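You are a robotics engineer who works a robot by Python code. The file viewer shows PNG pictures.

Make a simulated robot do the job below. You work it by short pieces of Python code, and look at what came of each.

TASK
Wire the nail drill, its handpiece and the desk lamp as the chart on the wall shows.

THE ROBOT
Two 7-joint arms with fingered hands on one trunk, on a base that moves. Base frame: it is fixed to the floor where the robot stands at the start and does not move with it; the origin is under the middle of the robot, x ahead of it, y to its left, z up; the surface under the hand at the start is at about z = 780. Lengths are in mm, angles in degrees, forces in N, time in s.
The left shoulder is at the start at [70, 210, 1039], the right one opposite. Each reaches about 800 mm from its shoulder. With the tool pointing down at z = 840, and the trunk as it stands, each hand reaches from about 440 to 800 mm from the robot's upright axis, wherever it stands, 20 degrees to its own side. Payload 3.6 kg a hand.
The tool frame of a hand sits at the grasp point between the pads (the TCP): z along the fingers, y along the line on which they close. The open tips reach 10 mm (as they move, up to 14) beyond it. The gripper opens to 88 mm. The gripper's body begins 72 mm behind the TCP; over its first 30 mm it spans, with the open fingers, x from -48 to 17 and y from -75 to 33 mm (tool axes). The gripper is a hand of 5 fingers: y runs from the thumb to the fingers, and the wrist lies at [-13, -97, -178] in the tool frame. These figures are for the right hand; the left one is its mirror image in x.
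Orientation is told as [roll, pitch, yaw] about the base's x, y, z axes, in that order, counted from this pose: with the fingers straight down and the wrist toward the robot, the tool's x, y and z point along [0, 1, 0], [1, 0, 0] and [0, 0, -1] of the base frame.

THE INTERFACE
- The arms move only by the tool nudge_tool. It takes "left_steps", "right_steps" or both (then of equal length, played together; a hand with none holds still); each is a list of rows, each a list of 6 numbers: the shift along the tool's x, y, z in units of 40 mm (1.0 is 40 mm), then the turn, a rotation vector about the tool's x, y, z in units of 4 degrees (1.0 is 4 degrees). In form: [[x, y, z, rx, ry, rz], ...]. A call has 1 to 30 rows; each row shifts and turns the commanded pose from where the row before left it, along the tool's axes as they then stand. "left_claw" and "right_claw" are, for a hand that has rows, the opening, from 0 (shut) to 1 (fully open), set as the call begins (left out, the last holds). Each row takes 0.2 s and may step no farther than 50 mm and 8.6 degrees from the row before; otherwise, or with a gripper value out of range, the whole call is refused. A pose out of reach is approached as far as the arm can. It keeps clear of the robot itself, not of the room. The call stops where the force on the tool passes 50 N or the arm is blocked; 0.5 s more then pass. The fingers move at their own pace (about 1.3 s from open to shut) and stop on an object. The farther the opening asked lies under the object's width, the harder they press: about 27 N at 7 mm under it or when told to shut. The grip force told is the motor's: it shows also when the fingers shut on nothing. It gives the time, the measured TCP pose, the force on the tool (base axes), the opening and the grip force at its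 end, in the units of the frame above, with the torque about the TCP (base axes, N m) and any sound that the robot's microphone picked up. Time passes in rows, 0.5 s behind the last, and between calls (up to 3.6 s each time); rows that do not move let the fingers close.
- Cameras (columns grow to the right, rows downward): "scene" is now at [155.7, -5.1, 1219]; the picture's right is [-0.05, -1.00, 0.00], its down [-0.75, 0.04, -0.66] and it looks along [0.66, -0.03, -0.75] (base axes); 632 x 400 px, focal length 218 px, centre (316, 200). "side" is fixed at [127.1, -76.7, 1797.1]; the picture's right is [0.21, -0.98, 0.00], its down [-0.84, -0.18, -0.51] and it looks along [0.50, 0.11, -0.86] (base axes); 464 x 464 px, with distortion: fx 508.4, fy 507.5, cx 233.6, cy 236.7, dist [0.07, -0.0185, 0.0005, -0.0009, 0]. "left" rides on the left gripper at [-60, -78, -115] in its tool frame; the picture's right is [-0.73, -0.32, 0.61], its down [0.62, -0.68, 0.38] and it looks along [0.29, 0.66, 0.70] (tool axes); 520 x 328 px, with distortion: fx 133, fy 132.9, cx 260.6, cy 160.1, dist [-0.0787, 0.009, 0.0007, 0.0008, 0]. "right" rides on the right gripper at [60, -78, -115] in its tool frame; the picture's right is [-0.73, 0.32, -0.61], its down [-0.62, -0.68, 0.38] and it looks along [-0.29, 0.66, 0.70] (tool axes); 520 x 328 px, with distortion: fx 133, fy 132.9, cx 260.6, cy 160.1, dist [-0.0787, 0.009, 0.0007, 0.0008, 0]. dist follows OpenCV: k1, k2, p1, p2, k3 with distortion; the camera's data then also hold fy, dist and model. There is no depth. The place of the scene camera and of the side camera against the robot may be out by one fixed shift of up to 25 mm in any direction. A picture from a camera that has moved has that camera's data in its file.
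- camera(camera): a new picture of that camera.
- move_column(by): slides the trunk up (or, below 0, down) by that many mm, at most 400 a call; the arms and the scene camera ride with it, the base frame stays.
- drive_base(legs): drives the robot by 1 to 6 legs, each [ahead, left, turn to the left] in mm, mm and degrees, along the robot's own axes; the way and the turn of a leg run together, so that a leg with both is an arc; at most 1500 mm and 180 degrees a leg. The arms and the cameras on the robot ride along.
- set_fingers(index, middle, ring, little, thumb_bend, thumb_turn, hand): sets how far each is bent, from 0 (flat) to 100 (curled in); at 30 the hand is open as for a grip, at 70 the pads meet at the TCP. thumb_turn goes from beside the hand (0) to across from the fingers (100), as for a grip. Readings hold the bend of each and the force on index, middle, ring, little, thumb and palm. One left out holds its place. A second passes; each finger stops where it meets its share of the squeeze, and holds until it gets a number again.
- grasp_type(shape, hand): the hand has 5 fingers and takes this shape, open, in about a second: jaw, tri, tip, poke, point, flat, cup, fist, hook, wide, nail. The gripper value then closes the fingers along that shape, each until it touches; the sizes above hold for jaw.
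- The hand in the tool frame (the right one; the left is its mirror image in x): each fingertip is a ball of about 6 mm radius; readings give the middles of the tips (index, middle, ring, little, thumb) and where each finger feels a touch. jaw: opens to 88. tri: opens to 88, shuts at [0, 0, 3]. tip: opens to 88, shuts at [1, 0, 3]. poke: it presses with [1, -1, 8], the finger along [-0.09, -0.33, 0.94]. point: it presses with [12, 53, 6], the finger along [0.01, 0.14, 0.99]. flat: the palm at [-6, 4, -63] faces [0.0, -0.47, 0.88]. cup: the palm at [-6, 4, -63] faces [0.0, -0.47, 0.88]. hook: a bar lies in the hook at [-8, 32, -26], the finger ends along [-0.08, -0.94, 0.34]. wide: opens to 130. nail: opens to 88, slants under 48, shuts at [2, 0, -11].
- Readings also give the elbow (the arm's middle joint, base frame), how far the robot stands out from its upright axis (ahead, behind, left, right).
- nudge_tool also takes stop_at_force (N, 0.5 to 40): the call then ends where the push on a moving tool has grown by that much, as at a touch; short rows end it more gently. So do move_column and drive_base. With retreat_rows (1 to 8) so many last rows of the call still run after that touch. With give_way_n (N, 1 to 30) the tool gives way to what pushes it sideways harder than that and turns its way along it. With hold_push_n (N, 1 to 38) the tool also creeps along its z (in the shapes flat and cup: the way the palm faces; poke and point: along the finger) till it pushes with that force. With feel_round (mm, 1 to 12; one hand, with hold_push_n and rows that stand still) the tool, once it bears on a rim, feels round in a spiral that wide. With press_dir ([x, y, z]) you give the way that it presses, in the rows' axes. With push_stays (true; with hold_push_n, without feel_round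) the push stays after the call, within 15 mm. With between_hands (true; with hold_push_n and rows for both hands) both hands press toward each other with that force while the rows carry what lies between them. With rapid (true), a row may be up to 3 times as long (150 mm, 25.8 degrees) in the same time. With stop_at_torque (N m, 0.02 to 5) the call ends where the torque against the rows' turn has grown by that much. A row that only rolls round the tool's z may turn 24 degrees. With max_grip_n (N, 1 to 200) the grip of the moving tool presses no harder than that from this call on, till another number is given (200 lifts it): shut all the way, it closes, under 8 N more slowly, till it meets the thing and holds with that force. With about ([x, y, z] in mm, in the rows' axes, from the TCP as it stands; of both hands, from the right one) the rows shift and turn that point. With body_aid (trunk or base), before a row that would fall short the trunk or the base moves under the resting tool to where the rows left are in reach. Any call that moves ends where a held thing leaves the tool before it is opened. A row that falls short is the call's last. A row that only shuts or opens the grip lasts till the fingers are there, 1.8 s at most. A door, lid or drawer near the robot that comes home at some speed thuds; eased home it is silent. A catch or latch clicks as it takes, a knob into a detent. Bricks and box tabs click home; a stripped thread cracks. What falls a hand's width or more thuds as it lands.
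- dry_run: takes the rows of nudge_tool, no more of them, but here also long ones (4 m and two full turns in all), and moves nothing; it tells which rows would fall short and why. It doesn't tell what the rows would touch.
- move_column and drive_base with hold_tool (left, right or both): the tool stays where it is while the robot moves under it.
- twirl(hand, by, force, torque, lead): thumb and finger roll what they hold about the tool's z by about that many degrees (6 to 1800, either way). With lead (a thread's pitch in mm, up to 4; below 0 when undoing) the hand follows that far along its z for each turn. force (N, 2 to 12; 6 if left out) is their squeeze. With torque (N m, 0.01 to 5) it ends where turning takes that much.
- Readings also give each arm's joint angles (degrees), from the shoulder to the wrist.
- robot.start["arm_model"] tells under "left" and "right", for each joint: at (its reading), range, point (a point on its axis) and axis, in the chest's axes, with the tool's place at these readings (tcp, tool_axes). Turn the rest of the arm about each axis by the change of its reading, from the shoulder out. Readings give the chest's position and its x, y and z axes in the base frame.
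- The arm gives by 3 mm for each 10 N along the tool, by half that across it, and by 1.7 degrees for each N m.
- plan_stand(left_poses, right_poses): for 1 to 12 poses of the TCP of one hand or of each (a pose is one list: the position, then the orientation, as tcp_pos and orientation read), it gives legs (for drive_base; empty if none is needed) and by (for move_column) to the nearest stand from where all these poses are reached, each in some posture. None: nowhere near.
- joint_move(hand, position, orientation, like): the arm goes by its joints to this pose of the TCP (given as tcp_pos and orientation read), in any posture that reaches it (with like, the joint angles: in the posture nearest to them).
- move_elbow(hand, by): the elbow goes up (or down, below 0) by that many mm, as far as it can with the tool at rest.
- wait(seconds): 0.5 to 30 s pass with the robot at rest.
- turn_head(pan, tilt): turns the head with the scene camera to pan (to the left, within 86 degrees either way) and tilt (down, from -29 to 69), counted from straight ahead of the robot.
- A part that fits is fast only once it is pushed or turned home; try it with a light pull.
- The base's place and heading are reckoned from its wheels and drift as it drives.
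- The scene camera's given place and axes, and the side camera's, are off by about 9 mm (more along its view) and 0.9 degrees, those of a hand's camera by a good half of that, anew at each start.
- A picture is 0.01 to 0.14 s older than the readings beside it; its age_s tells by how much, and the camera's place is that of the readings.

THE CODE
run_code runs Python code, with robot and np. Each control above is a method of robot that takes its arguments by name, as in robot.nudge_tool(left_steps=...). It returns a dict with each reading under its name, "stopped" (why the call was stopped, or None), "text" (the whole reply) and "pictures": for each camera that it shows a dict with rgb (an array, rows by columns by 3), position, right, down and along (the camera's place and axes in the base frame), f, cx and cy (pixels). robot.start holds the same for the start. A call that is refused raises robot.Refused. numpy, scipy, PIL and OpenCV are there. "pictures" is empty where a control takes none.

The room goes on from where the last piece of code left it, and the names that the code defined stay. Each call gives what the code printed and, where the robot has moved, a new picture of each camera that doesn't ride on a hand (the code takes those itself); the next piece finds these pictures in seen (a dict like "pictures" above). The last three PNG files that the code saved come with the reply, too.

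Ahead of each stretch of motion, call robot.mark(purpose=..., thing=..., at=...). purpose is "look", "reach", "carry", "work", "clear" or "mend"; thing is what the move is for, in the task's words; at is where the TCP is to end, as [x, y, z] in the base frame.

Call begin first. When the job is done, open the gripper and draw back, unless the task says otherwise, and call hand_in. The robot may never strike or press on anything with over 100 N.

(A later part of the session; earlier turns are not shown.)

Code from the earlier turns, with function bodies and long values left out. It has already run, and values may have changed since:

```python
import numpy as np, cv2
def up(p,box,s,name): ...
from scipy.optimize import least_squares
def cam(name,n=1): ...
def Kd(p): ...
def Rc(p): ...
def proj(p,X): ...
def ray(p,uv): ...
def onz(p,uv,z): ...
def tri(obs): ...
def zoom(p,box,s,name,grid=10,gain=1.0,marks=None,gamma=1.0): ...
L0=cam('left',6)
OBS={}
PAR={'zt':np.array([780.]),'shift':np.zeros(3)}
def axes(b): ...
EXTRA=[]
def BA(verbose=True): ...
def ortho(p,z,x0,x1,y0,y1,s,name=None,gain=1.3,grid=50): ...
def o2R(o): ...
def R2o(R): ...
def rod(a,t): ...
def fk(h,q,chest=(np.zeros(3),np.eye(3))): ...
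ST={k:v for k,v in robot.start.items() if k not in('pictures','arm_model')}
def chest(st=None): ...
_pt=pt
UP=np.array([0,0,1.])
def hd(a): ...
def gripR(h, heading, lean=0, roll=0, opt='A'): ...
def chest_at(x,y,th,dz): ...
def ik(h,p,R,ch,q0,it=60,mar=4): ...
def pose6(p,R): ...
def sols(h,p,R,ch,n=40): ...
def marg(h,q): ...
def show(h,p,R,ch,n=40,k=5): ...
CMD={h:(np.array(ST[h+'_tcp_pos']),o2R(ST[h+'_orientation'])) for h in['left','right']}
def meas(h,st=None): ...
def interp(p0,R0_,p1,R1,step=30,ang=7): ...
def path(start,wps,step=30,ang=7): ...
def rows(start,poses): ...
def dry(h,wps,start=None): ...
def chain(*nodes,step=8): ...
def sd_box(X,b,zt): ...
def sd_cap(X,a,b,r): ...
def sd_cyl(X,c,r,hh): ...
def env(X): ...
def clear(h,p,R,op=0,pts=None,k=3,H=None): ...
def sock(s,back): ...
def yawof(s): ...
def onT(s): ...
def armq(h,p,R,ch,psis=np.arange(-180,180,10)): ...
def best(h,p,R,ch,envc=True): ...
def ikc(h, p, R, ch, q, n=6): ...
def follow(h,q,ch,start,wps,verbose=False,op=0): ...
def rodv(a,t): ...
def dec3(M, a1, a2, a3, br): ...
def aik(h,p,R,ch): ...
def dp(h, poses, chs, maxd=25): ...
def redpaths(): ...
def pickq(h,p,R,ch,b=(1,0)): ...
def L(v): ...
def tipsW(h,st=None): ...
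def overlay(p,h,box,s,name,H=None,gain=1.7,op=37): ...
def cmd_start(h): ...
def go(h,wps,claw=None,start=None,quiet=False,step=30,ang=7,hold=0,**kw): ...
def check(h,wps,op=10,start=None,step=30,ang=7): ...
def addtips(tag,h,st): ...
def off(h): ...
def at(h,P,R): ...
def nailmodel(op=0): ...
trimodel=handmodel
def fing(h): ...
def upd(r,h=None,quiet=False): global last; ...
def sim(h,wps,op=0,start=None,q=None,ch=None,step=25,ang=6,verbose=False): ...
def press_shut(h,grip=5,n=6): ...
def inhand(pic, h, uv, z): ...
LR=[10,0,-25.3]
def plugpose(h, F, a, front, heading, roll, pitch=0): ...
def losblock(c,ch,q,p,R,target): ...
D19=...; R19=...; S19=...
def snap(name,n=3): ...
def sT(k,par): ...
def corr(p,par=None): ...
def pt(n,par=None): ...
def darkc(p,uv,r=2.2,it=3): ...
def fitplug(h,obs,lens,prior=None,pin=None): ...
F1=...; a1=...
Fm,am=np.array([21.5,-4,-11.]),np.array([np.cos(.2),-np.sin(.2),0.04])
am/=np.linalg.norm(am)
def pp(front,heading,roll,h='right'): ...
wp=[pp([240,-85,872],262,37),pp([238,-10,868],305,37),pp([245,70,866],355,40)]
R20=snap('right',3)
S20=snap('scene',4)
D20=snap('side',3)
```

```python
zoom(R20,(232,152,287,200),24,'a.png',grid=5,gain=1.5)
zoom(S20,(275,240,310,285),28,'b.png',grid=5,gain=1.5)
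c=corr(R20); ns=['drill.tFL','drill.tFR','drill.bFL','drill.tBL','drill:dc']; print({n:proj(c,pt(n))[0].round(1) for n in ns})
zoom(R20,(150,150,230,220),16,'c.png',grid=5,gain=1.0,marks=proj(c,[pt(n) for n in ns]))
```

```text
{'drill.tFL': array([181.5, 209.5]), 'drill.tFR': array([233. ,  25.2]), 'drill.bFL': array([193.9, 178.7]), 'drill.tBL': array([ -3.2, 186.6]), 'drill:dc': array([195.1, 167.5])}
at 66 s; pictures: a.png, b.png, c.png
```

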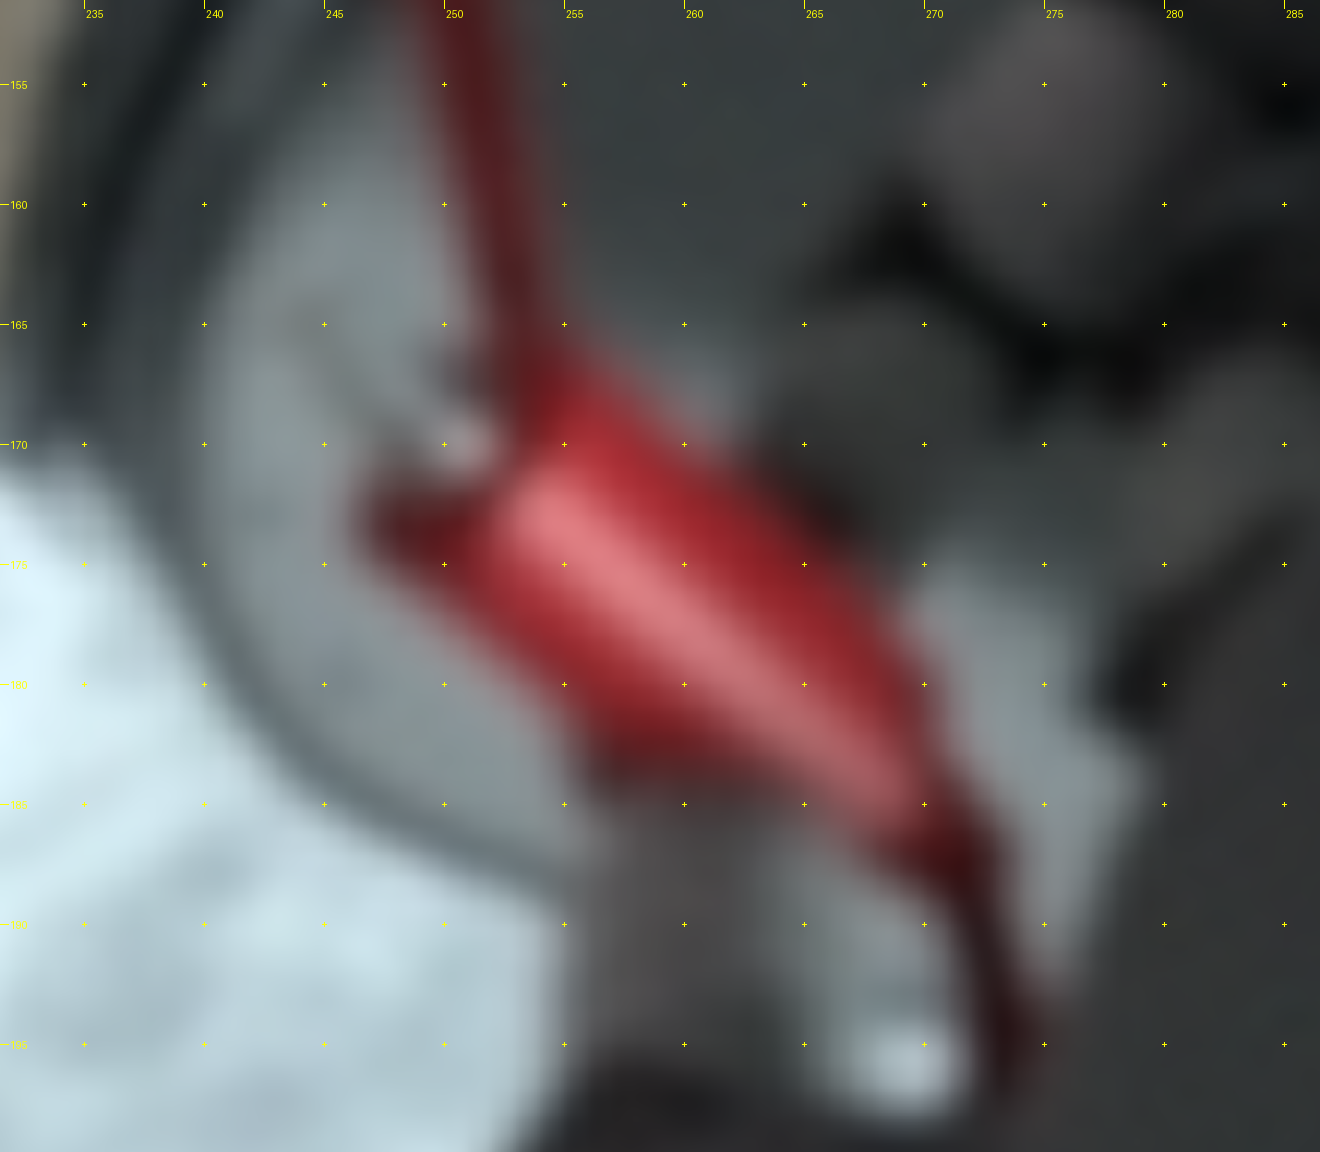

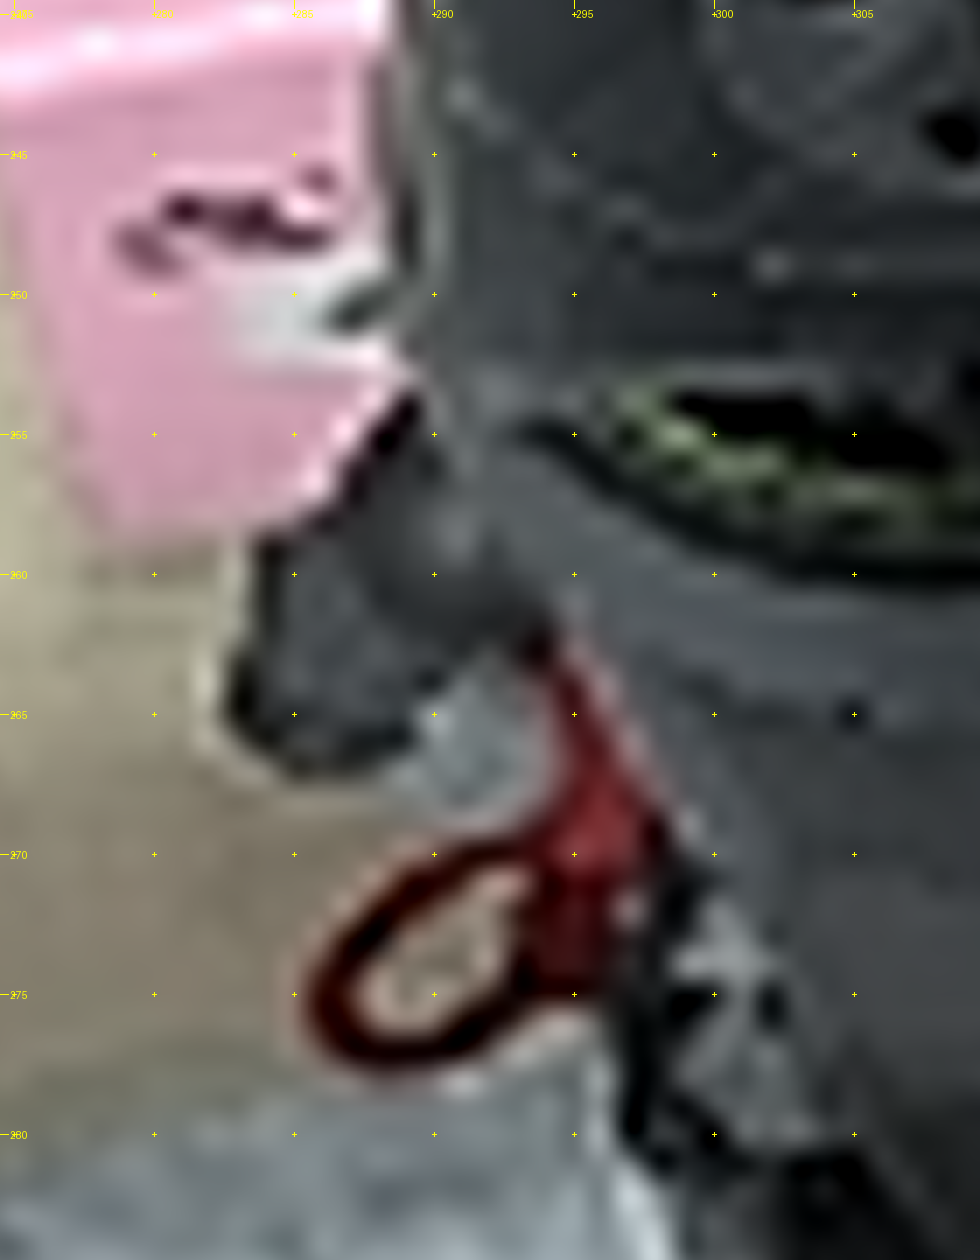

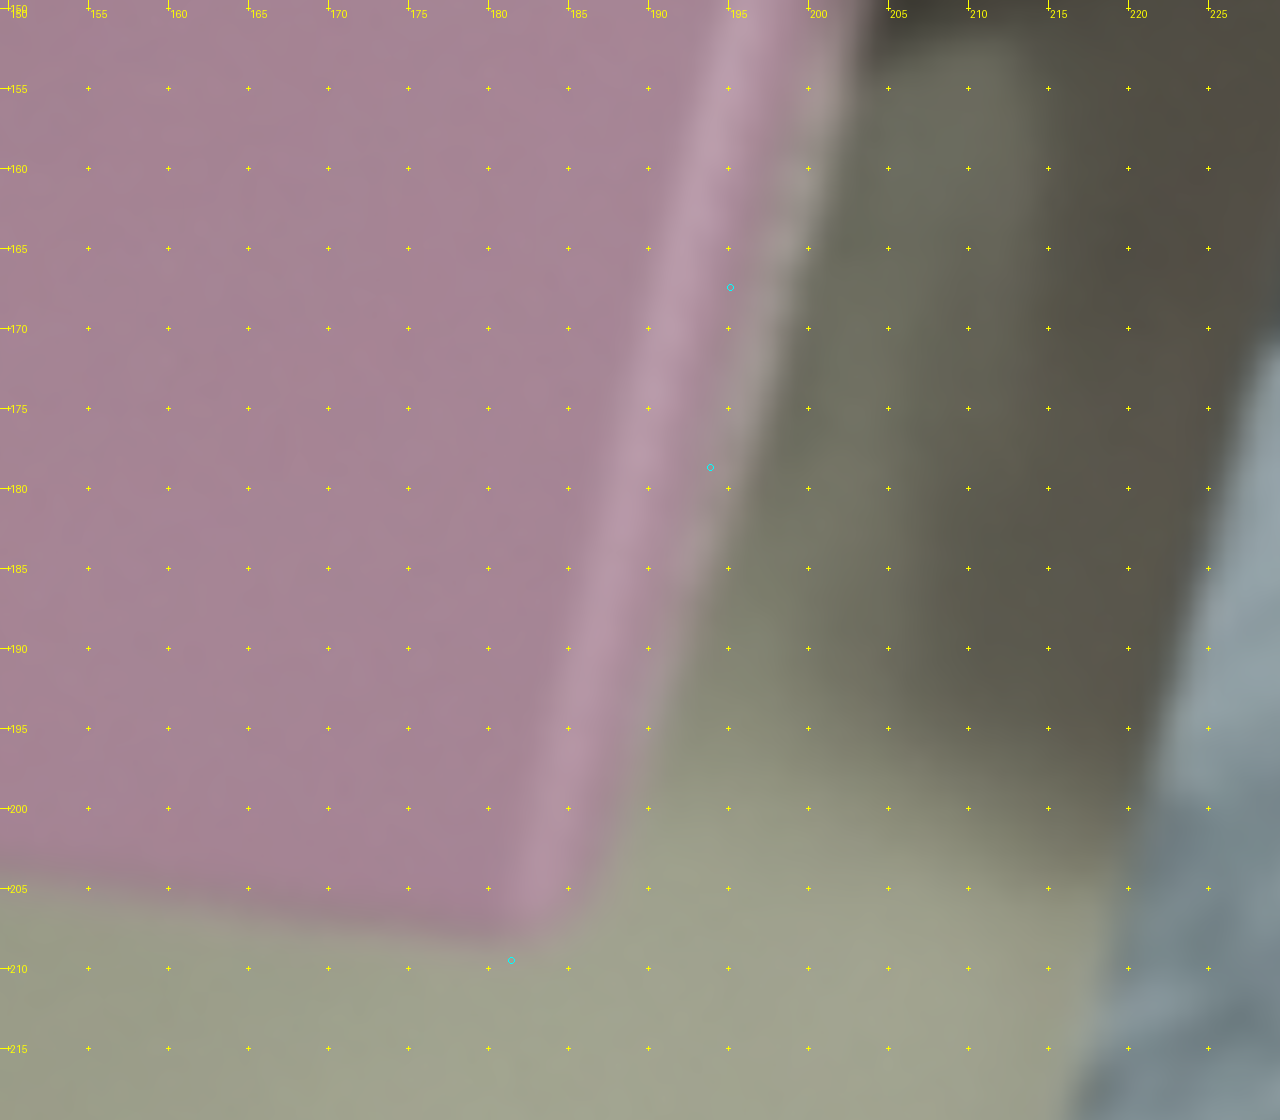

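```python
CAMT={'left':(np.array([-60,-78,-115.]),np.array([[-0.73,-0.32,0.61],[0.62,-0.68,0.38],[0.29,0.66,0.70]]).T),'right':(np.array([60,-78,-115.]),np.array([[-0.73,0.32,-0.61],[-0.62,-0.68,0.38],[-0.29,0.66,0.70]]).T)}
def vcam(h,p,R):
    q={k:L0[k] for k in('f','fy','cx','cy','dist')}; q['position']=p+R@CAMT[h][0]; q['right'],q['down'],q['along']=(R@CAMT[h][1]).T; return q
def spheres(h,p,R,H): return np.vstack([np.c_[(np.array(v)[:,:3]*[1 if h=='right' else -1,1,1])@R.T+p,np.array(v)[:,3]] for v in H.values()])
ch=chest(); pr,Rr=plugpose('right',Fm,am,sock('drill:dc',12),8.4,40); GR=np.vstack([spheres('right',pr,Rr,nailmodel()),spheres('right',*meas('right'),nailmodel())])
res=[]
for C in[(225,215,865),(215,235,875),(235,250,870)]:
  for yaw in range(-60,61,15):
    for pitch in range(-75,1,15):
      for roll in range(-45,46,15):
        R=o2R([roll,pitch,yaw]); p=np.array(C)-R@CAMT['left'][0]; q=vcam('left',p,R)
        X=np.array([pt('drill:dc'),sock('drill:dc',50),pt('pack:24'),pt('pack:usb')])
        if ((X-q['position'])@q['along']<30).any(): continue
        uv=proj(q,X)
        if not(((uv[:,0]>305)|(uv[:,1]<118))&(uv[:,0]<490)&(uv[:,0]>30)&(uv[:,1]>15)&(uv[:,1]<310)).all(): continue
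        G=spheres('left',p,R,trimodel(38))
        if (G[:,2]-G[:,3]).min()<805: continue
        cl=clear('left',p,R,H=trimodel(38),k=1)[0][0]; dr=(np.linalg.norm(G[:,None,:3]-GR[None,:,:3],axis=2)-G[:,None,3]-GR[None,:,3]).min()
        a=aik('left',p,R,ch)
        if a is None or cl<20 or dr<30: continue
        res.append((round(a[1].max()),C,[roll,pitch,yaw],p.round(0).tolist(),uv.round(0).tolist(),cl,round(dr),a[1].max(-1).round(0).tolist()))
for x in sorted(res,reverse=True)[:12]: print(x)
print(len(res))
```

```text
0
at 66 s; pictures: none, as the robot has not moved
```

```python
from collections import Counter
res=[]; why=Counter()
for C in[(225,215,885),(190,230,900),(235,250,900),(200,200,920)]:
  for yaw in range(-90,91,15):
    for pitch in range(-75,16,15):
      for roll in range(-60,61,15):
        R=o2R([roll,pitch,yaw]); p=np.array(C)-R@CAMT['left'][0]; q=vcam('left',p,R)
        X=np.array([pt('drill:dc'),sock('drill:dc',50),pt('pack:24'),pt('pack:12')])
        if ((X-q['position'])@q['along']<30).any(): why['behind']+=1; continue
        uv=proj(q,X)
        if not(((uv[:,0]>305)|(uv[:,1]<120))&(uv[:,0]<500)&(uv[:,0]>20)&(uv[:,1]>10)&(uv[:,1]<315)).all(): why['img']+=1; continue
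        G=spheres('left',p,R,trimodel(38))
        if (G[:,2]-G[:,3]).min()<800: why['table']+=1; continue
        cl=clear('left',p,R,H=trimodel(38),k=1)[0][0]; dr=(np.linalg.norm(G[:,None,:3]-GR[None,:,:3],axis=2)-G[:,None,3]-GR[None,:,3]).min()
        if cl<20 or dr<30: why['cl']+=1; continue
        a=aik('left',p,R,ch)
        if a is None: why['reach']+=1; continue
        res.append((round(a[1].max()),C,[roll,pitch,yaw],p.round(0).tolist(),uv.round(0).tolist(),cl,round(dr),a[1].max(-1).round(0).tolist()))
for x in sorted(res,reverse=True)[:12]: print(x)
print(len(res),why,ch)
```

```text
(20, (235, 250, 900), [45, -30, -75], [377.0, 198.0, 905.0], [[373.0, 81.0], [415.0, 12.0], [318.0, 196.0], [320.0, 234.0]], 51, 51, [[4.0, 4.0], [20.0, 20.0]])
(13, (190, 230, 900), [45, -45, -75], [331.0, 182.0, 928.0], [[393.0, 147.0], [438.0, 102.0], [324.0, 231.0], [317.0, 268.0]], 81, 34, [[2.0, 2.0], [13.0, 13.0]])
(8, (190, 230, 900), [45, -30, -60], [341.0, 217.0, 905.0], [[368.0, 86.0], [412.0, 29.0], [313.0, 178.0], [311.0, 208.0]], 63, 63, [[3.0, 3.0], [8.0, 8.0]])
(7, (200, 200, 920), [45, -30, -60], [351.0, 187.0, 925.0], [[398.0, 107.0], [478.0, 42.0], [324.0, 196.0], [323.0, 231.0]], 72, 33, [[2.0, 2.0], [7.0, 7.0]])
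(7, (190, 230, 900), [60, -30, -75], [333.0, 196.0, 934.0], [[379.0, 91.0], [411.0, 29.0], [341.0, 194.0], [346.0, 229.0]], 81, 36, [[2.0, 2.0], [7.0, 7.0]])
(6, (190, 230, 900), [60, -15, -75], [335.0, 189.0, 915.0], [[333.0, 86.0], [347.0, 32.0], [320.0, 184.0], [332.0, 215.0]], 48, 31, [[2.0, 2.0], [6.0, 6.0]])
6 Counter({'behind': 1972, 'img': 1169, 'table': 108, 'cl': 21}) (array([-129.4,   52.5, 1135.8]), array([[ 1.    ,  0.0028,  0.0027],
       [-0.0028,  1.    ,  0.0006],
       [-0.0027, -0.0006,  1.    ]]))
at 66 s; pictures: none, as the robot has not moved
```

```python
res=[]
for C in[(215,255,875),(235,265,865),(225,235,885),(205,280,875),(245,290,870)]:
  for yaw in range(-135,-30,15):
    for pitch in range(-60,31,15):
      for roll in range(15,91,15):
        R=o2R([roll,pitch,yaw]); p=np.array(C)-R@CAMT['left'][0]; q=vcam('left',p,R)
        X=np.array([pt('drill:dc'),sock('drill:dc',45)])
        if ((X-q['position'])@q['along']<30).any(): continue
        uv=proj(q,X)
        if not(((uv[:,0]>310)|(uv[:,1]<115))&(uv[:,0]<480)&(uv[:,0]>40)&(uv[:,1]>25)&(uv[:,1]<300)).all(): continue
        G=spheres('left',p,R,nailmodel(35))
        if (G[:,2]-G[:,3]).min()<805: continue
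        cl=clear('left',p,R,H=trimodel(38),k=1)[0][0]; dr=(np.linalg.norm(G[:,None,:3]-GR[None,:,:3],axis=2)-G[:,None,3]-GR[None,:,3]).min()
        if cl<20 or dr<30: continue
        a=aik('left',p,R,ch)
        if a is None: continue
        res.append((round(a[1].max()),C,[roll,pitch,yaw],p.round(0).tolist(),uv.round(0).tolist(),proj(q,pt('pack:24')).round(0).tolist(),cl,round(dr),a[1].max(-1).round(0).tolist()))
for x in sorted(res,reverse=True)[:10]: print(x)
```

```text
(44, (245, 290, 870), [15, -60, -75], [361.0, 195.0, 890.0], [[374.0, 165.0], [411.0, 137.0]], [[282.0, 240.0]], 61, 70, [[-9.0, -9.0], [44.0, 32.0]])
(42, (245, 290, 870), [15, -45, -75], [361.0, 194.0, 858.0], [[340.0, 136.0], [370.0, 108.0]], [[265.0, 214.0]], 23, 65, [[-6.0, -6.0], [42.0, 40.0]])
(42, (235, 265, 865), [15, -60, -75], [351.0, 170.0, 885.0], [[363.0, 175.0], [401.0, 146.0]], [[267.0, 251.0]], 52, 44, [[-10.0, -10.0], [42.0, 35.0]])
(41, (245, 290, 870), [30, -60, -90], [354.0, 191.0, 903.0], [[377.0, 166.0], [409.0, 135.0]], [[293.0, 254.0]], 65, 64, [[-8.0, -8.0], [41.0, 30.0]])
(41, (235, 265, 865), [30, -60, -90], [344.0, 166.0, 898.0], [[367.0, 178.0], [401.0, 145.0]], [[278.0, 268.0]], 48, 38, [[-9.0, -9.0], [41.0, 32.0]])
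(40, (245, 290, 870), [30, -45, -90], [354.0, 186.0, 876.0], [[340.0, 141.0], [363.0, 109.0]], [[279.0, 233.0]], 35, 47, [[-4.0, -4.0], [40.0, 39.0]])
(40, (245, 290, 870), [15, -60, -60], [382.0, 228.0, 890.0], [[417.0, 132.0], [480.0, 91.0]], [[309.0, 212.0]], 44, 110, [[-8.0, -8.0], [40.0, 40.0]])
(40, (235, 265, 865), [45, -60, -105], [336.0, 163.0, 913.0], [[377.0, 185.0], [407.0, 148.0]], [[293.0, 290.0]], 45, 41, [[-9.0, -9.0], [40.0, 29.0]])
(39, (245, 290, 870), [60, -60, -105], [359.0, 214.0, 935.0], [[429.0, 136.0], [468.0, 85.0]], [[349.0, 253.0]], 56, 92, [[-8.0, -8.0], [39.0, 30.0]])
(39, (245, 290, 870), [45, -45, -105], [343.0, 178.0, 898.0], [[349.0, 149.0], [366.0, 115.0]], [[300.0, 256.0]], 56, 40, [[-3.0, -3.0], [39.0, 33.0]])
at 66 s; pictures: none, as the robot has not moved
```

```python
Rv=o2R([32,-60,-80]); pv=np.array([232,275,868.])-Rv@CAMT['left'][0]; q=vcam('left',pv,Rv)
print(pv,proj(q,[pt('drill:dc'),sock('drill:dc',45),pt('pack:24'),pt('pack:12'),pt('pack:usb')]).round(0),clear('left',pv,Rv,H=trimodel(38)))
for b in[(1,0),(1,1),(0,0),(0,1)]: print(b,*[np.round(x) for x in pickq('left',pv,Rv,ch,b)])
c2=chest_at(-30,-280,0,100)
for nm,(P_,R_) in{'r2':at('left',[355,-160,786],gripR('left',200,3)),'24':at('left',sock('pack:24',25),gripR('left',11,3,45)),'g':at('left',[560,-190,786],gripR('left',-25,0)),'lamp':at('left',sock('lamp:pw',25),gripR('left',8,-15)),'usb':at('left',sock('pack:usb',25),gripR('left',11,3)),'mot':at('left',sock('drill:mot',45),gripR('left',8,3,30)),'hp':at('left',sock('hp:mot',45),gripR('left',3,3,30)),'b':at('left',[650,33,786],gripR('left',-88,-20))}.items():
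    print(nm,[(pickq('left',P_,R_,c2,b)[0].round(0).tolist(),round(pickq('left',P_,R_,c2,b)[1])) for b in[(1,0),(1,1)]])
qa=np.array(ST['left_joint angles'])
for b in[(1,0),(1,1)]:
    qb=pickq('left',pv+[0,20,60],Rv,ch,b)[0]; print(b,qb.round(0)); pa=fk('left',qa,ch)[0]
    for t in np.linspace(0,1,9):
        p,R,pts,_=fk('left',qa+(qb-qa)*t,ch); print(round(t,2),p.round(0),'dev',round(sd_cap(p[None],pa,pv+[0,20,60],0)[0]),'wrist',pts[5].round(0),'elb',pts[3].round(0),clear('left',p,R,35,pts,1))
```

```text
[358.78180752 199.95109359 902.68479389] [[394. 151.]
 [435. 113.]
 [304. 239.]
 [286. 273.]
 [257. 324.]] [(63, 'pack', 'thumb'), (76, 'drill', 'index'), (109, 'knob', 'index')]
(1, 0) [ -3.  28.  -2. 107. -58.  43.  80.] 37.0
(1, 1) [  -3.   28.   -2.  107.  122.  -43. -100.] 37.0
(0, 0) [-74. 149.   5. 107.  97.  88. -20.] -8.0
(0, 1) [-74. 149.   5. 107. -83. -88. 160.] -8.0
r2 [([19.0, 47.0, -41.0, 118.0, -115.0, 64.0, 156.0], 16), ([31.0, 54.0, -57.0, 118.0, 68.0, -54.0, -19.0], 26)]
24 [([87.0, 81.0, -112.0, 91.0, -83.0, 60.0, -71.0], 21), ([87.0, 81.0, -112.0, 91.0, 97.0, -60.0, 109.0], 21)]
g [([92.0, -3.0, -139.0, 63.0, -93.0, 72.0, -45.0], 8), ([92.0, -3.0, -139.0, 63.0, 87.0, -72.0, 135.0], 8)]
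lamp [([104.0, -20.0, 146.0, 84.0, 5.0, 46.0, -89.0], 1), ([100.0, -24.0, 139.0, 84.0, -164.0, -47.0, 84.0], -1)]
usb [([95.0, -2.0, 126.0, 93.0, 69.0, 19.0, -151.0], 21), ([95.0, -2.0, 126.0, 93.0, -111.0, -19.0, 29.0], 21)]
mot [([86.0, 77.0, -122.0, 143.0, -123.0, 77.0, -8.0], 1), ([70.0, 79.0, -104.0, 143.0, 56.0, -80.0, 169.0], 1)]
hp [([101.0, 5.0, -127.0, 101.0, -86.0, 60.0, 6.0], 20), ([96.0, 8.0, -122.0, 101.0, 89.0, -66.0, -174.0], -2)]
b [([80.0, 32.0, -113.0, 58.0, -129.0, 44.0, -129.0], 34), ([78.0, 33.0, -109.0, 58.0, 48.0, -46.0, 49.0], 35)]
(1, 0) [  0.  25.   7. 114. -70.  50.  98.]
0.0 [ 394.  260. 1241.] dev 0 wrist [ 297.  273. 1419.] elb [  55.  429. 1367.] [(280, 'head', 'index')]
0.12 [ 445.  370. 1264.] dev 123 wrist [ 288.  375. 1392.] elb [  28.  491. 1323.] [(247, 'wall', 'index')]
0.25 [ 462.  459. 1269.] dev 212 wrist [ 272.  458. 1341.] elb [   2.  537. 1262.] [(230, 'wall', 'index')]
0.38 [ 457.  510. 1250.] dev 258 wrist [ 256.  516. 1271.] elb [ -21.  563. 1190.] [(239, 'wall', 'index')]
0.5 [ 443.  517. 1208.] dev 263 wrist [ 242.  544. 1192.] elb [ -38.  569. 1112.] [(264, 'wall', 'index')]
0.62 [ 424.  480. 1149.] dev 234 wrist [ 234.  542. 1112.] elb [ -48.  553. 1034.] [(283, 'pack', 'thumb')]
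0.75 [ 404.  409. 1082.] dev 173 wrist [ 233.  511. 1041.] elb [-49. 517. 962.] [(195, 'pack', 'thumb')]
0.88 [ 381.  318. 1017.] dev 90 wrist [237. 457. 987.] elb [-43. 462. 902.] [(109, 'pack', 'thumb')]
1.0 [359. 220. 963.] dev 0 wrist [244. 387. 957.] elb [-31. 394. 859.] [(81, 'pack', 'thumb')]
(1, 1) [  0.  25.   7. 114. 110. -50. -82.]
0.0 [ 394.  260. 1241.] dev 0 wrist [ 297.  273. 1419.] elb [  55.  429. 1367.] [(280, 'head', 'index')]
0.12 [ 385.  344. 1217.] dev 87 wrist [ 288.  375. 1392.] elb [  28.  491. 1323.] [(300, 'wall', 'index')]
0.25 [ 371.  405. 1172.] dev 155 wrist [ 272.  458. 1341.] elb [   2.  537. 1262.] [(308, 'wall', 'index')]
0.38 [ 357.  439. 1114.] dev 197 wrist [ 256.  516. 1272.] elb [ -21.  563. 1190.] [(286, 'pack', 'index')]
0.5 [ 347.  442. 1052.] dev 209 wrist [ 242.  544. 1192.] elb [ -38.  569. 1112.] [(236, 'pack', 'index')]
0.62 [344. 416. 997.] dev 190 wrist [ 234.  542. 1112.] elb [ -48.  553. 1034.] [(183, 'pack', 'index')]
0.75 [346. 364. 959.] dev 144 wrist [ 233.  512. 1041.] elb [-49. 517. 962.] [(138, 'pack', 'index')]
0.88 [353. 296. 946.] dev 78 wrist [237. 458. 987.] elb [-43. 462. 902.] [(92, 'pack', 'thumb')]
1.0 [359. 220. 963.] dev 0 wrist [244. 388. 958.] elb [-31. 394. 859.] [(81, 'pack', 'thumb')]
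at 66 s; pictures: none, as the robot has not moved
```

```python
robot.mark(purpose='look',thing='nail drill DC IN socket',at=L(pv))
p1=pv+[0,70,80]; qb=pickq('left',p1,Rv,ch,(1,1))[0]; print(qb.round(0))
worst=0
for t in np.linspace(0,1,11):
    p,R,pts,_=fk('left',qa+(qb-qa)*t,ch); worst=max(worst,sd_cap(p[None],pa,p1,0)[0])
print(worst)
r=upd(robot.joint_move(hand='left',position=L(p1),orientation=L(R2o(Rv)),like=L(qb)),'left'); CMD['left']=(p1,Rv)
r=go('left',[(pv,Rv)],step=25,hold=1); fing('right')
L21=snap('left',5); c=corr(L21)
zoom(L21,(220,60,520,328),5,'a.png',gain=1.3,marks=proj(c,[pt(s) for s in PAR if ':' in s]))
```

```text
[ -1.  36.   9. 111. 124. -48. -86.]
166.0630978437577
t 69.3 stopped: None
  left [358.2, 270.4, 981.5] [31.8, -60.0, -79.7] F [-0.3, 1.1, -0.6] T [0.0, 0.02, 0.01] open 87.5 grip 0.0 q [-2.0, 59.0, -7.0, 111.0, 162.0, -33.0, -116.0]
t 70.8 stopped: None
  left [358.5, 199.2, 903.0] [31.9, -60.0, -79.8] F [-0.7, 0.0, -1.1] T [-0.01, 0.03, 0.0] open 87.5 grip 0.1 q [-1.0, 39.0, -12.0, 108.0, 139.0, -34.0, -112.0]
  > left joints allow a turn about the tool's z of: [270.0, -100.0]
  tips [[3.1, 9.1, -10.4], [2.9, -12.4, -11.2]] ff [5.3, 0.0, 0.1, 0.0, 4.9, 0.1] touch [[2.6, 5.0, -10.4], None, None, None, [3.8, -7.8, -12.0]]
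at 71 s; pictures: scene, side, a.png
```

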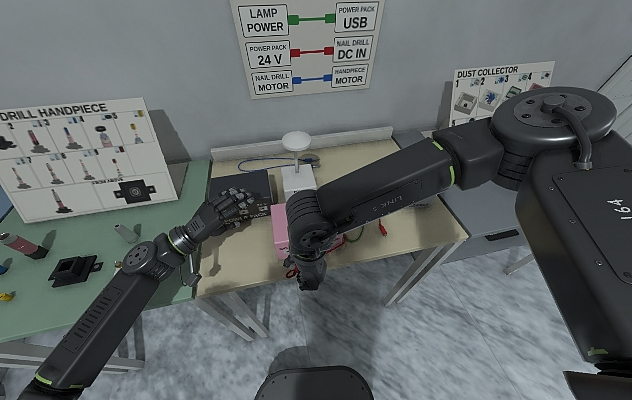

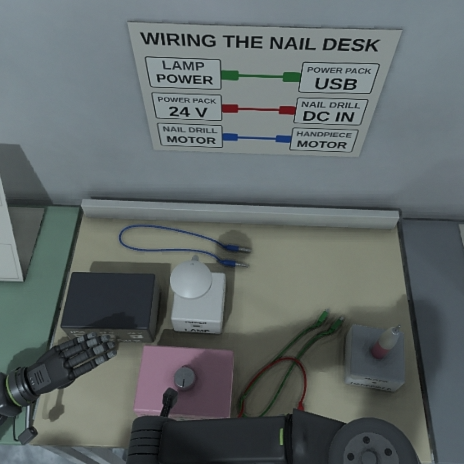

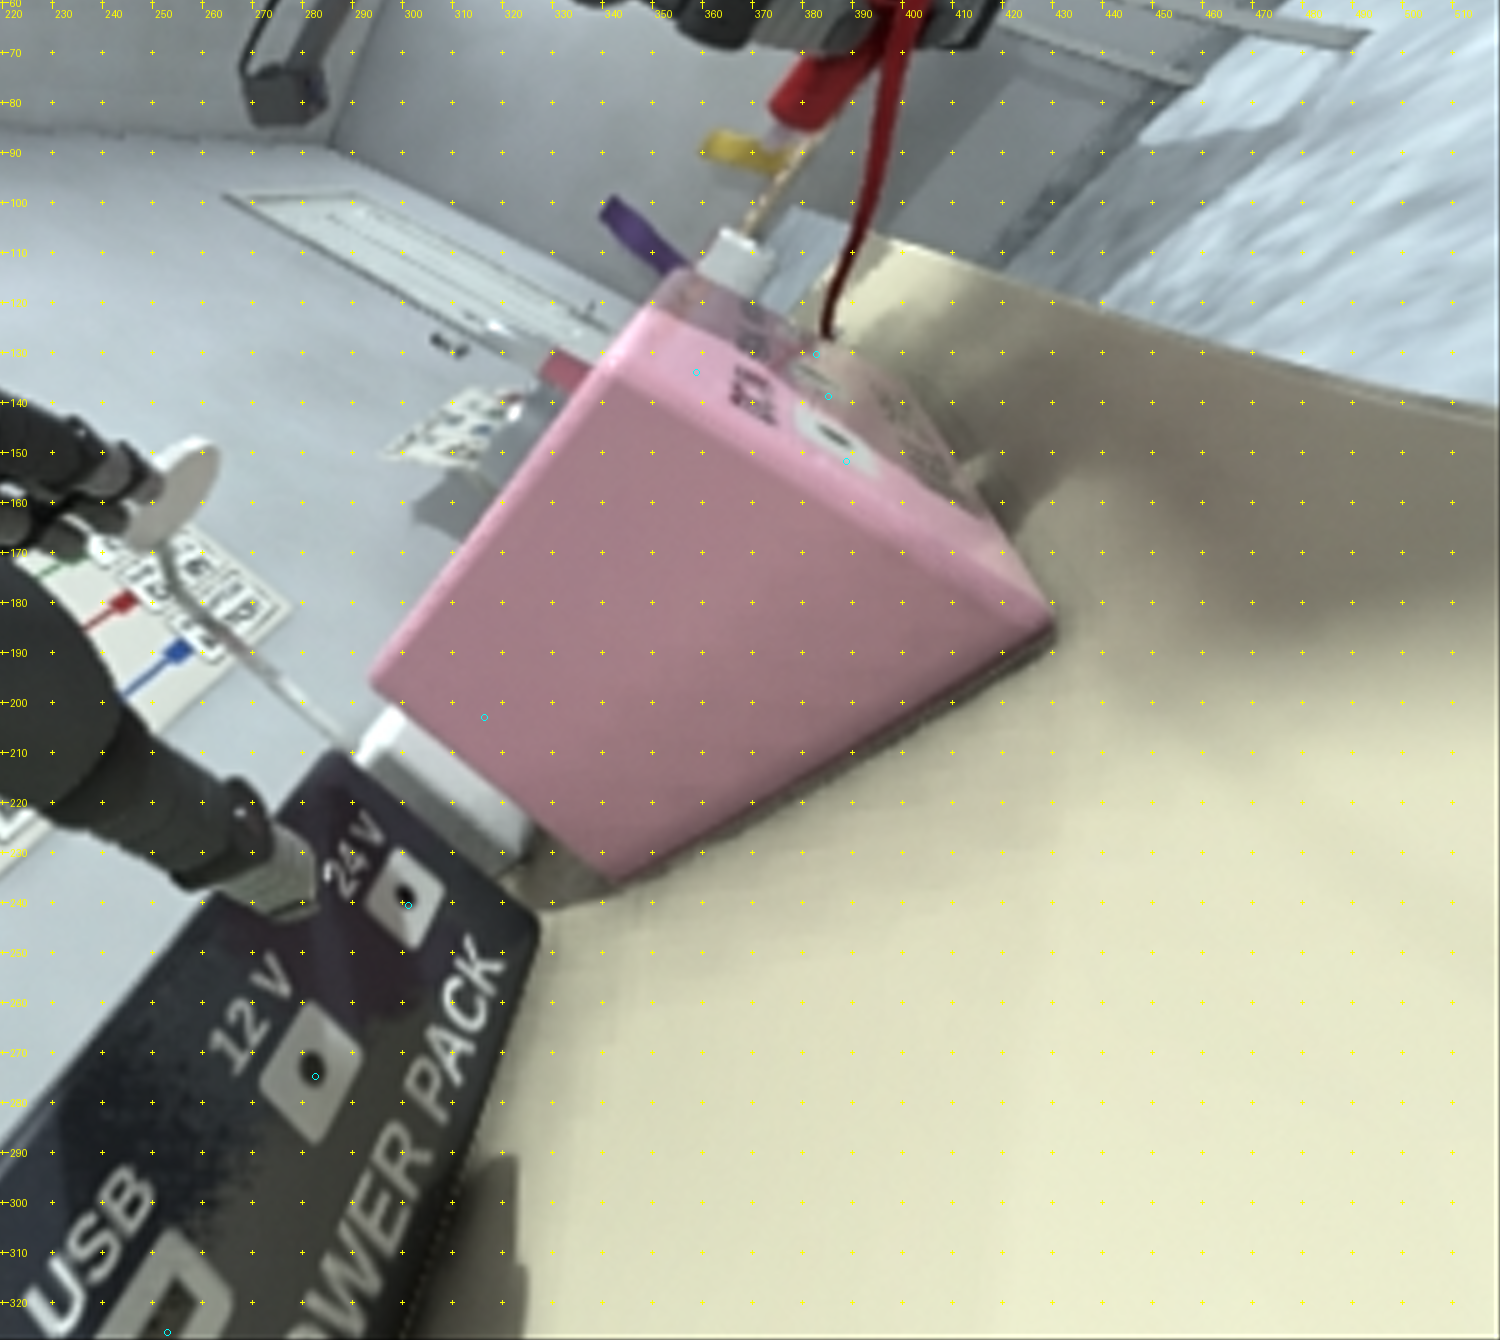

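```python
zoom(L21,(330,55,440,195),10,'a.png',grid=5,gain=1.3)
zoom(L21,(235,185,355,328),10,'b.png',grid=5,gain=1.6)
```

```text
at 71 s; pictures: a.png, b.png
```

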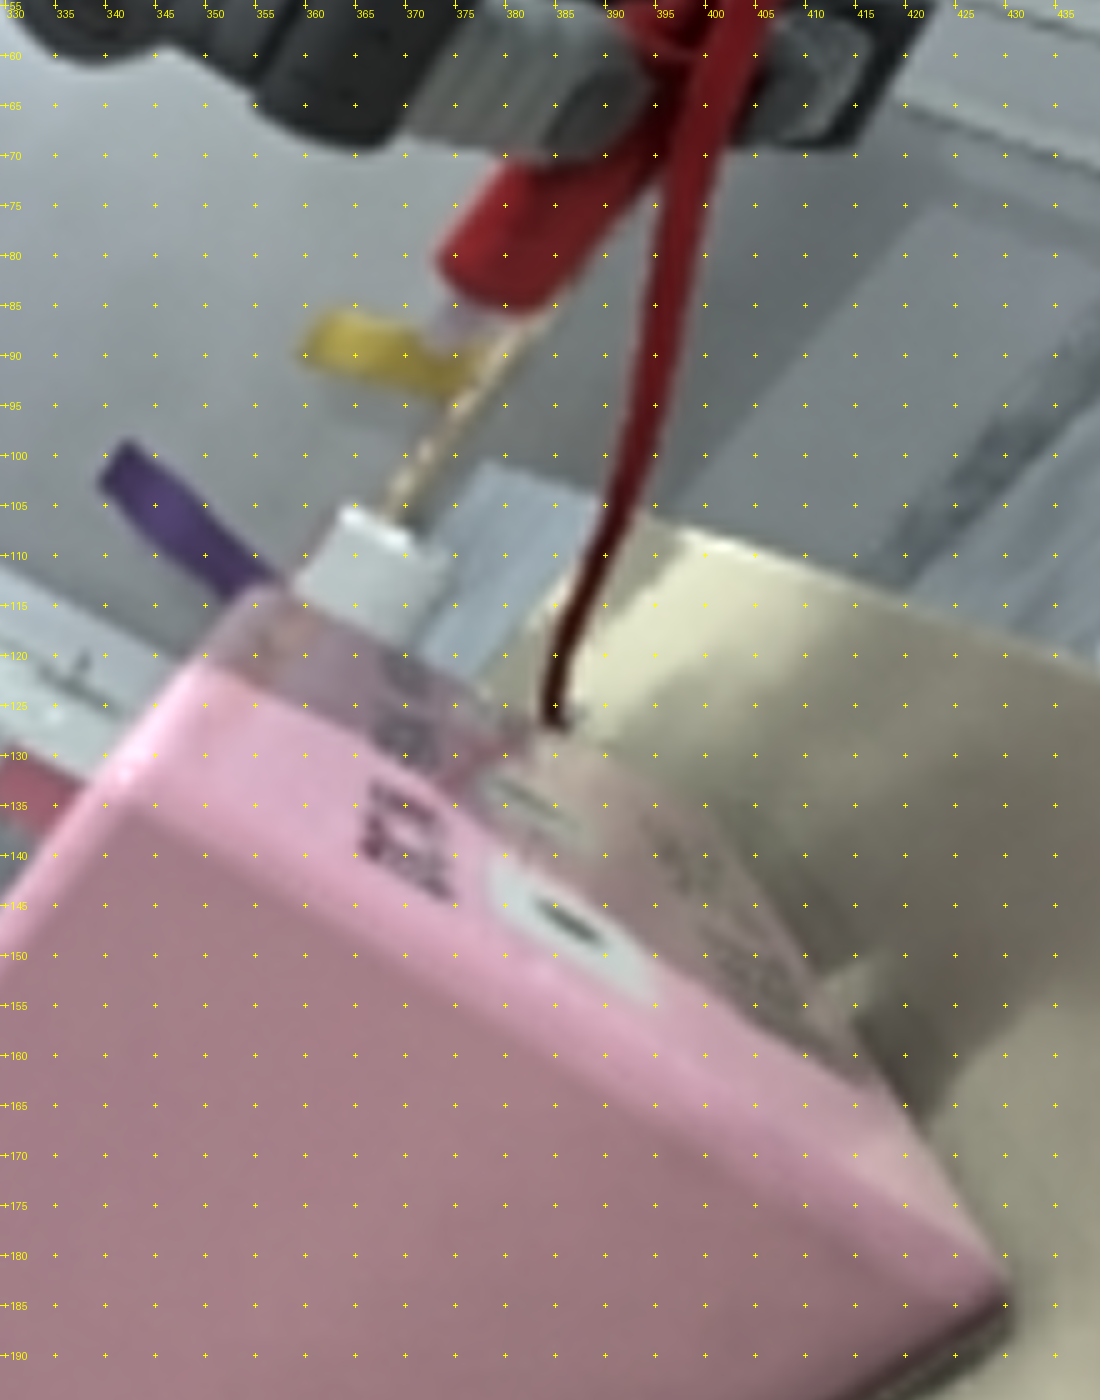

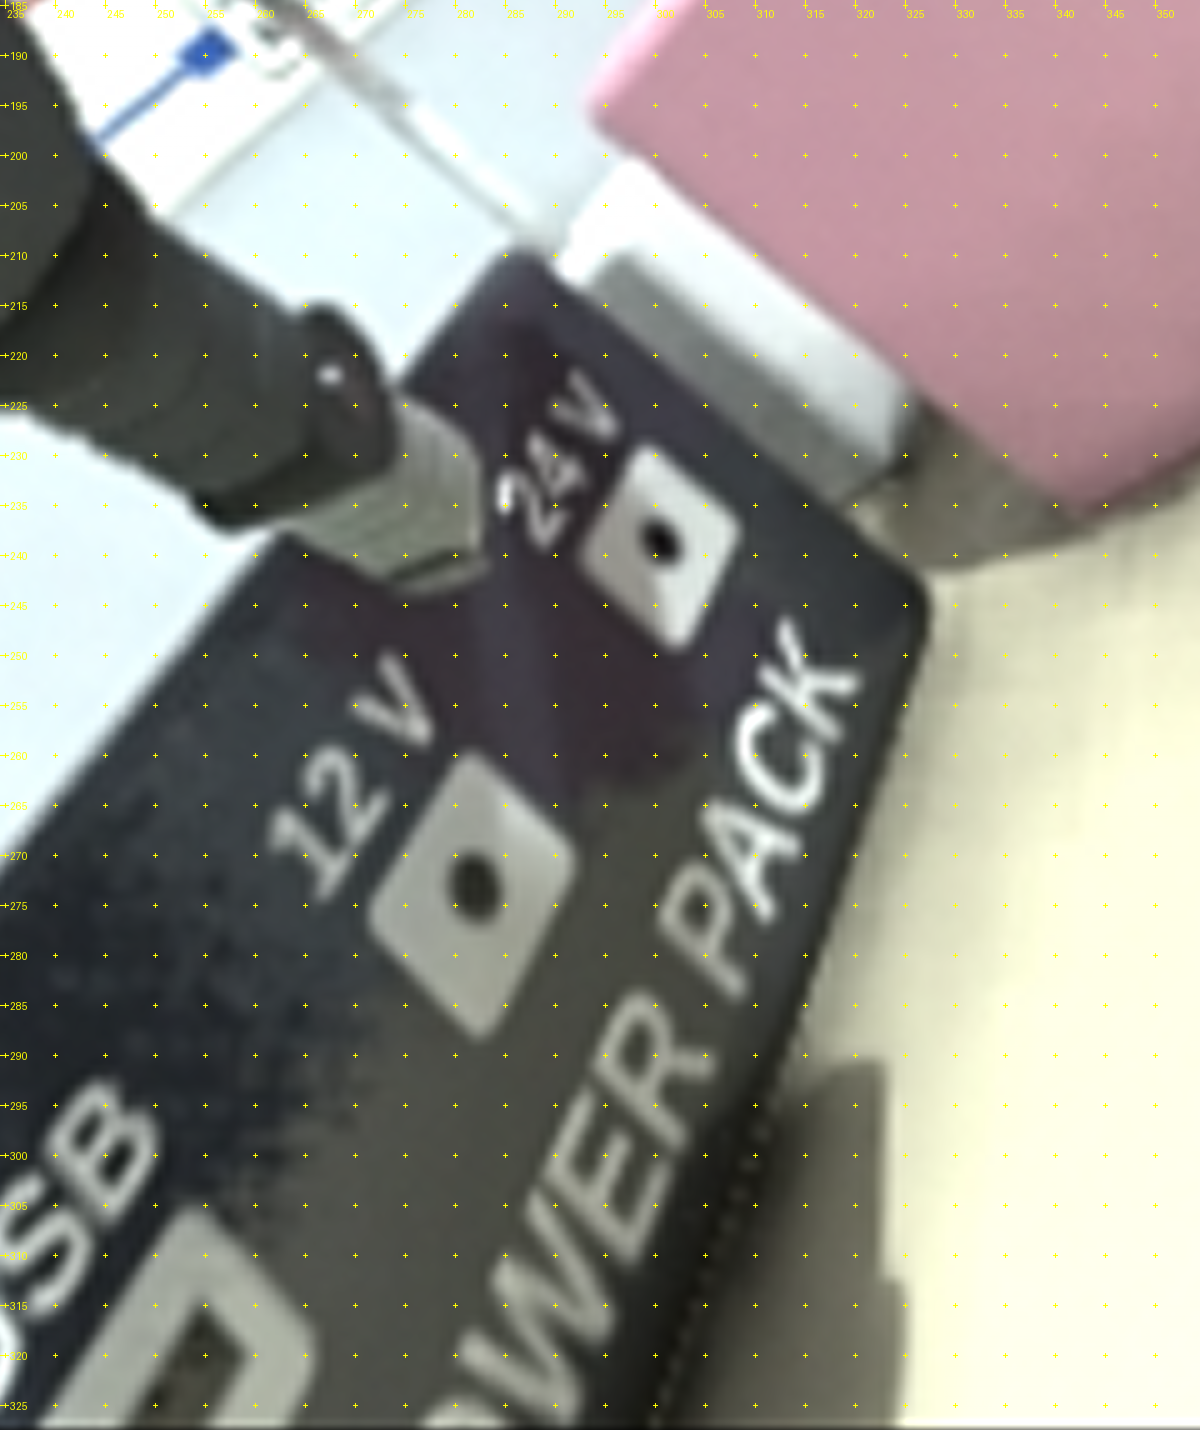

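```python
PAR['sockoff']=np.array([1.5])
_pt0=_pt
def _pt(n,par=None):
    par=PAR if par is None else par
    X=_pt0(n,par)
    if ':' in n: X=X-axes(par[n.split(':')[0]])[0]*par['sockoff'][0]
    return X
for key in('S0','S3'):
    p_,o=OBS[key]
    for s in('drill:dc','drill:ped','drill:mot','hp:mot','lamp:pw'):
        if s in o: o[s]=darkc(p_,o[s][:2],1.9)
OBS['L21']=(L21,{'drill:dc':(386.4,146.6),'drill:ped':(382.6,134.6),'pack:24':(300.4,238.7),'pack:12':(282,273.3),'drill.tBL':(292.8,196,1),'drill.bBL':(342.5,236.7,1),'drill.bFL':(430.5,184.5,1.5),'drill.tFL':(340,133,1.5),'drill.tFR':(356,112.7,1),'pack.tFR':(286,209,1),'pack.bFR':(328,243.5,1)})
OBS['R20']=(R20,{'drill.tFL':(183.7,208,1.5)})
# each hand picture may be off by the noise of the pose reading
for k,(p_,o) in OBS.items():
    if p_['name'] in('left','right') and k not in('R2','L0','R0','L3'): PAR['n_'+k]=np.zeros(3); p_['key']=k
_corr=corr
def corr(p,par=None):
    par=PAR if par is None else par; q=_corr(p,par)
    if 'n_'+p.get('key','') in par: q['position']=q['position']+par['n_'+p['key']]
    return q
EXTRA.append(lambda par:np.concatenate([par[k]/0.7 for k in par if k.startswith('n_')]))
BA()
for s in PAR:
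    if ':' in s: print(s,pt(s).round(1))
F1,a1=fitplug('right',[(R20,{1:(250.5,169.8),2:(268,183),0:(244,164.7)}),(L21,{0:(373.5,88.2),1:(378.4,82.4)})],LR)
```

```text
zt [780.2] [0.3]
shift [ 8.4 -4.6 -0.7] [4.4 4.1 4.7]
cam_scene [-2.6 -0.7  1.5 -0.8  0.5  0.1] [3.9 3.8 5.2 0.1 0.1 0.1]
cam_side [ 3.4  0.3 -0.1  0.   0.2  0. ] [4.1 3.9 5.2 0.2 0.2 0.1]
cam_left [ 5.9 -0.4  0.1  0.1  0.3  0.6] [1.1 1.2 1.1 0.2 0.1 0.1]
cam_right [ 0.1  0.1 -3.1 -0.2  0.1  0.1] [0.7 0.7 0.9 0.2 0.1 0.1]
pack [425.1 228.4  10.6 165.7 115.4  82.3] [0.8 0.8 0.2 0.8 0.8 0.8]
lamp [480.5  63.6   8.2  97.8 107.4  66.2] [0.7 0.7 0.3 0.7 0.9 0.7]
drill [302.3  43.4   8.4 167.3 116.4  86.9] [0.6 0.6 0.2 0.6 0.5 0.6]
hp [ 443.3 -293.2    3.2   97.2   98.1   65.8] [1.1 0.9 0.4 0.8 0.8 1.1]
pack:usb [55.6 40.1] [0.6 0.6]
pack:12 [ 0.6 40. ] [0.5 0.6]
pack:24 [-54.5  40.1] [0.5 0.6]
lamp:pw [ 0.3 40.8] [0.5 0.8]
drill:dc [54.9 40.5] [0.5 0.7]
drill:ped [ 0.5 40.6] [0.5 0.7]
drill:mot [-55.2  40.5] [0.5 0.7]
hp:mot [ 0.1 40.3] [0.8 1.3]
r1 [516.2 -20.2 784.9] [0.9 0.9 1.3]
r2 [511.1 -59.1 785.5] [0.8 0.8 1.3]
b1 [649.6  32.9 786.7] [1.6 1.4 1.9]
b2 [688.8  34.  786.4] [1.7 1.3 1.7]
g1 [ 595.4 -258.9  788.2] [1.6 1.5 1.7]
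g2 [ 631.3 -279.4  787.4] [1.7 1.6 1.7]
tipoff [0.8 0.7] [0.4 0.7]
stand0 [-0.5  0.1 -0. ] [0.5 0.5 0.1]
sockoff [2.2] [0.3]
n_R3 [-0.4 -0.8  0.2] [0.4 0.5 0.5]
n_R4 [0.3 0.1 0.2] [0.5 0.5 0.6]
n_R12 [-0.7 -0.2 -0. ] [0.6 0.6 0.6]
n_L21 [ 0.1  0.  -0.2] [0.6 0.6 0.6]
n_R20 [0.2 0.3 0.2] [0.7 0.7 0.7]
S0 rms 0.54 {'left_index0': [0.7, -1.3], 'left_middle0': [0.5, -1.6], 'left_ring0': [1.4, -0.7], 'left_little0': [1.2, -1.2]}
D0 rms 0.54 {'pack.bFL': [-1.0, -1.5], 'right_thumb0': [-1.1, -1.3], 'left_thumb0': [1.6, 0.1], 'left_index0': [2.2, -0.0]}
L0 rms 0.69 {'lamp.tFL': [0.5, -2.3], 'drill.tBR': [1.3, 1.0], 'hp.tBL': [0.1, -1.3]}
R0 rms 0.57 {'drill.tBR': [1.6, 0.5], 'drill.tFR': [-0.1, -1.4], 'drill.bFR': [-1.5, 0.1]}
D3 rms 0.38 {}
S3 rms 0.35 {}
R3 rms 0.64 {'drill.tFR': [-1.2, -0.6], 'drill.bBL': [0.8, -1.8], 'lamp.tFL': [0.4, 1.3], 'pack.bFR': [-0.4, 1.3]}
S2 rms 0.52 {}
R2 rms 0.85 {'right_thumb2': [1.4, -1.3]}
L3 rms 0.55 {'lamp.tFL': [-0.6, -1.6]}
R4 rms 0.34 {}
R12 rms 0.41 {}
S19 rms 0.31 {}
L21 rms 0.58 {'drill.tFL': [1.3, -1.8]}
R20 rms 1.06 {}
pack:usb [412.7 282.6 820.4]
pack:12 [422.9 228.6 820.2]
pack:24 [433.1 174.4 820.3]
lamp:pw [478.3  63.6 821. ]
drill:dc [292.1  97.4 820.7]
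drill:ped [300.   43.5 820.8]
drill:mot [308.2 -11.5 820.7]
hp:mot [ 441.1 -293.2  820.5]
front [ 22.7  -2.2 -12.9] yaw(+y),pitch(+z) [-4.6 -5.1] +- [1.  1.2] res 3.8 tip [ 32.6  -3.  -13.8] shifts [0.1 0.1 0.4 0.5]
at 71 s; pictures: none, as the robot has not moved
```

```python
def pp(front,heading,roll,h='right',pitch=0): return plugpose(h,F1,a1,front,heading,roll,pitch)
print(clear('right',*pp(pt('drill:dc'),8.4,40)))
robot.mark(purpose='carry',thing='red cable plug',at=L(pp(sock('drill:dc',16),8.4,40)[0]))
CMD['right']=meas('right')
wp=[pp(sock('drill:dc',32)+UP*8,8.4,40),pp(sock('drill:dc',16),8.4,40)+(8,5)]
sim('right',wp)
r=go('right',wp,step=18,ang=5,hold=1); fing('right'); print(off('right'))
def plugpts(h,F,a,st,lens): 
    p,R=meas(h,st); return [p+R@(F+a*l) for l in lens]
R22=snap('right',4); L22=snap('left',4)
def both(h,F,a,lens,s,pics,half=(32,26),sc=20,gain=1.4):
    for pic,nm in zip(pics,['a.png','b.png','c.png']):
        c=corr(pic); X=plugpts(h,F,a,pic['st'],lens)+[pt(s),sock(s,10)]; uv=proj(c,X); u=uv[[0,1,-2]].mean(0).astype(int)
        zoom(pic,(u[0]-half[0],u[1]-half[1],u[0]+half[0],u[1]+half[1]),sc,nm,grid=5,gain=gain,marks=uv); print(pic['name'],uv.round(1).tolist())
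both('right',F1,a1,LR,'drill:dc',[R22,L22])
```

```text
[(2, 'drill', 'palm'), (41, 'knob', 'palm'), (92, 'head', 'cam')]
sim clearance (18, 'drill', 'palm', [252.0, 98.0, 812.0]) margin (18, [91.0, 13.0, -116.0, 103.0, -87.0, 63.0, -11.0]) end [  91.   13. -116.  103.  -87.   63.  -11.]
t 73.3 stopped: None
  right [250.5, 97.0, 811.2] [-9.3, 39.6, -87.7] F [0.2, 0.8, -0.4] T [-0.02, 0.01, 0.04] open 7.8 grip 6.7 q [91.0, 14.0, -115.0, 104.0, -87.0, 64.0, -11.0]
  > right joints allow a turn about the tool's z of: [360.0, -80.0]
  tips [[3.1, 9.1, -10.4], [2.9, -12.4, -11.2]] ff [5.1, 0.0, 0.1, 0.0, 5.0, 0.0] touch [[2.7, 5.0, -10.7], None, None, None, [3.1, -7.8, -11.4]]
[1.1906435  1.13382138 0.89950239]
right [[242.5, 164.2], [249.8, 169.9], [266.6, 183.0], [236.5, 160.8], [244.2, 166.8]]
left [[392.7, 141.8], [400.7, 133.8], [423.3, 110.6], [386.3, 146.9], [393.9, 139.3]]
at 73 s; pictures: scene, side, a.png, b.png
```

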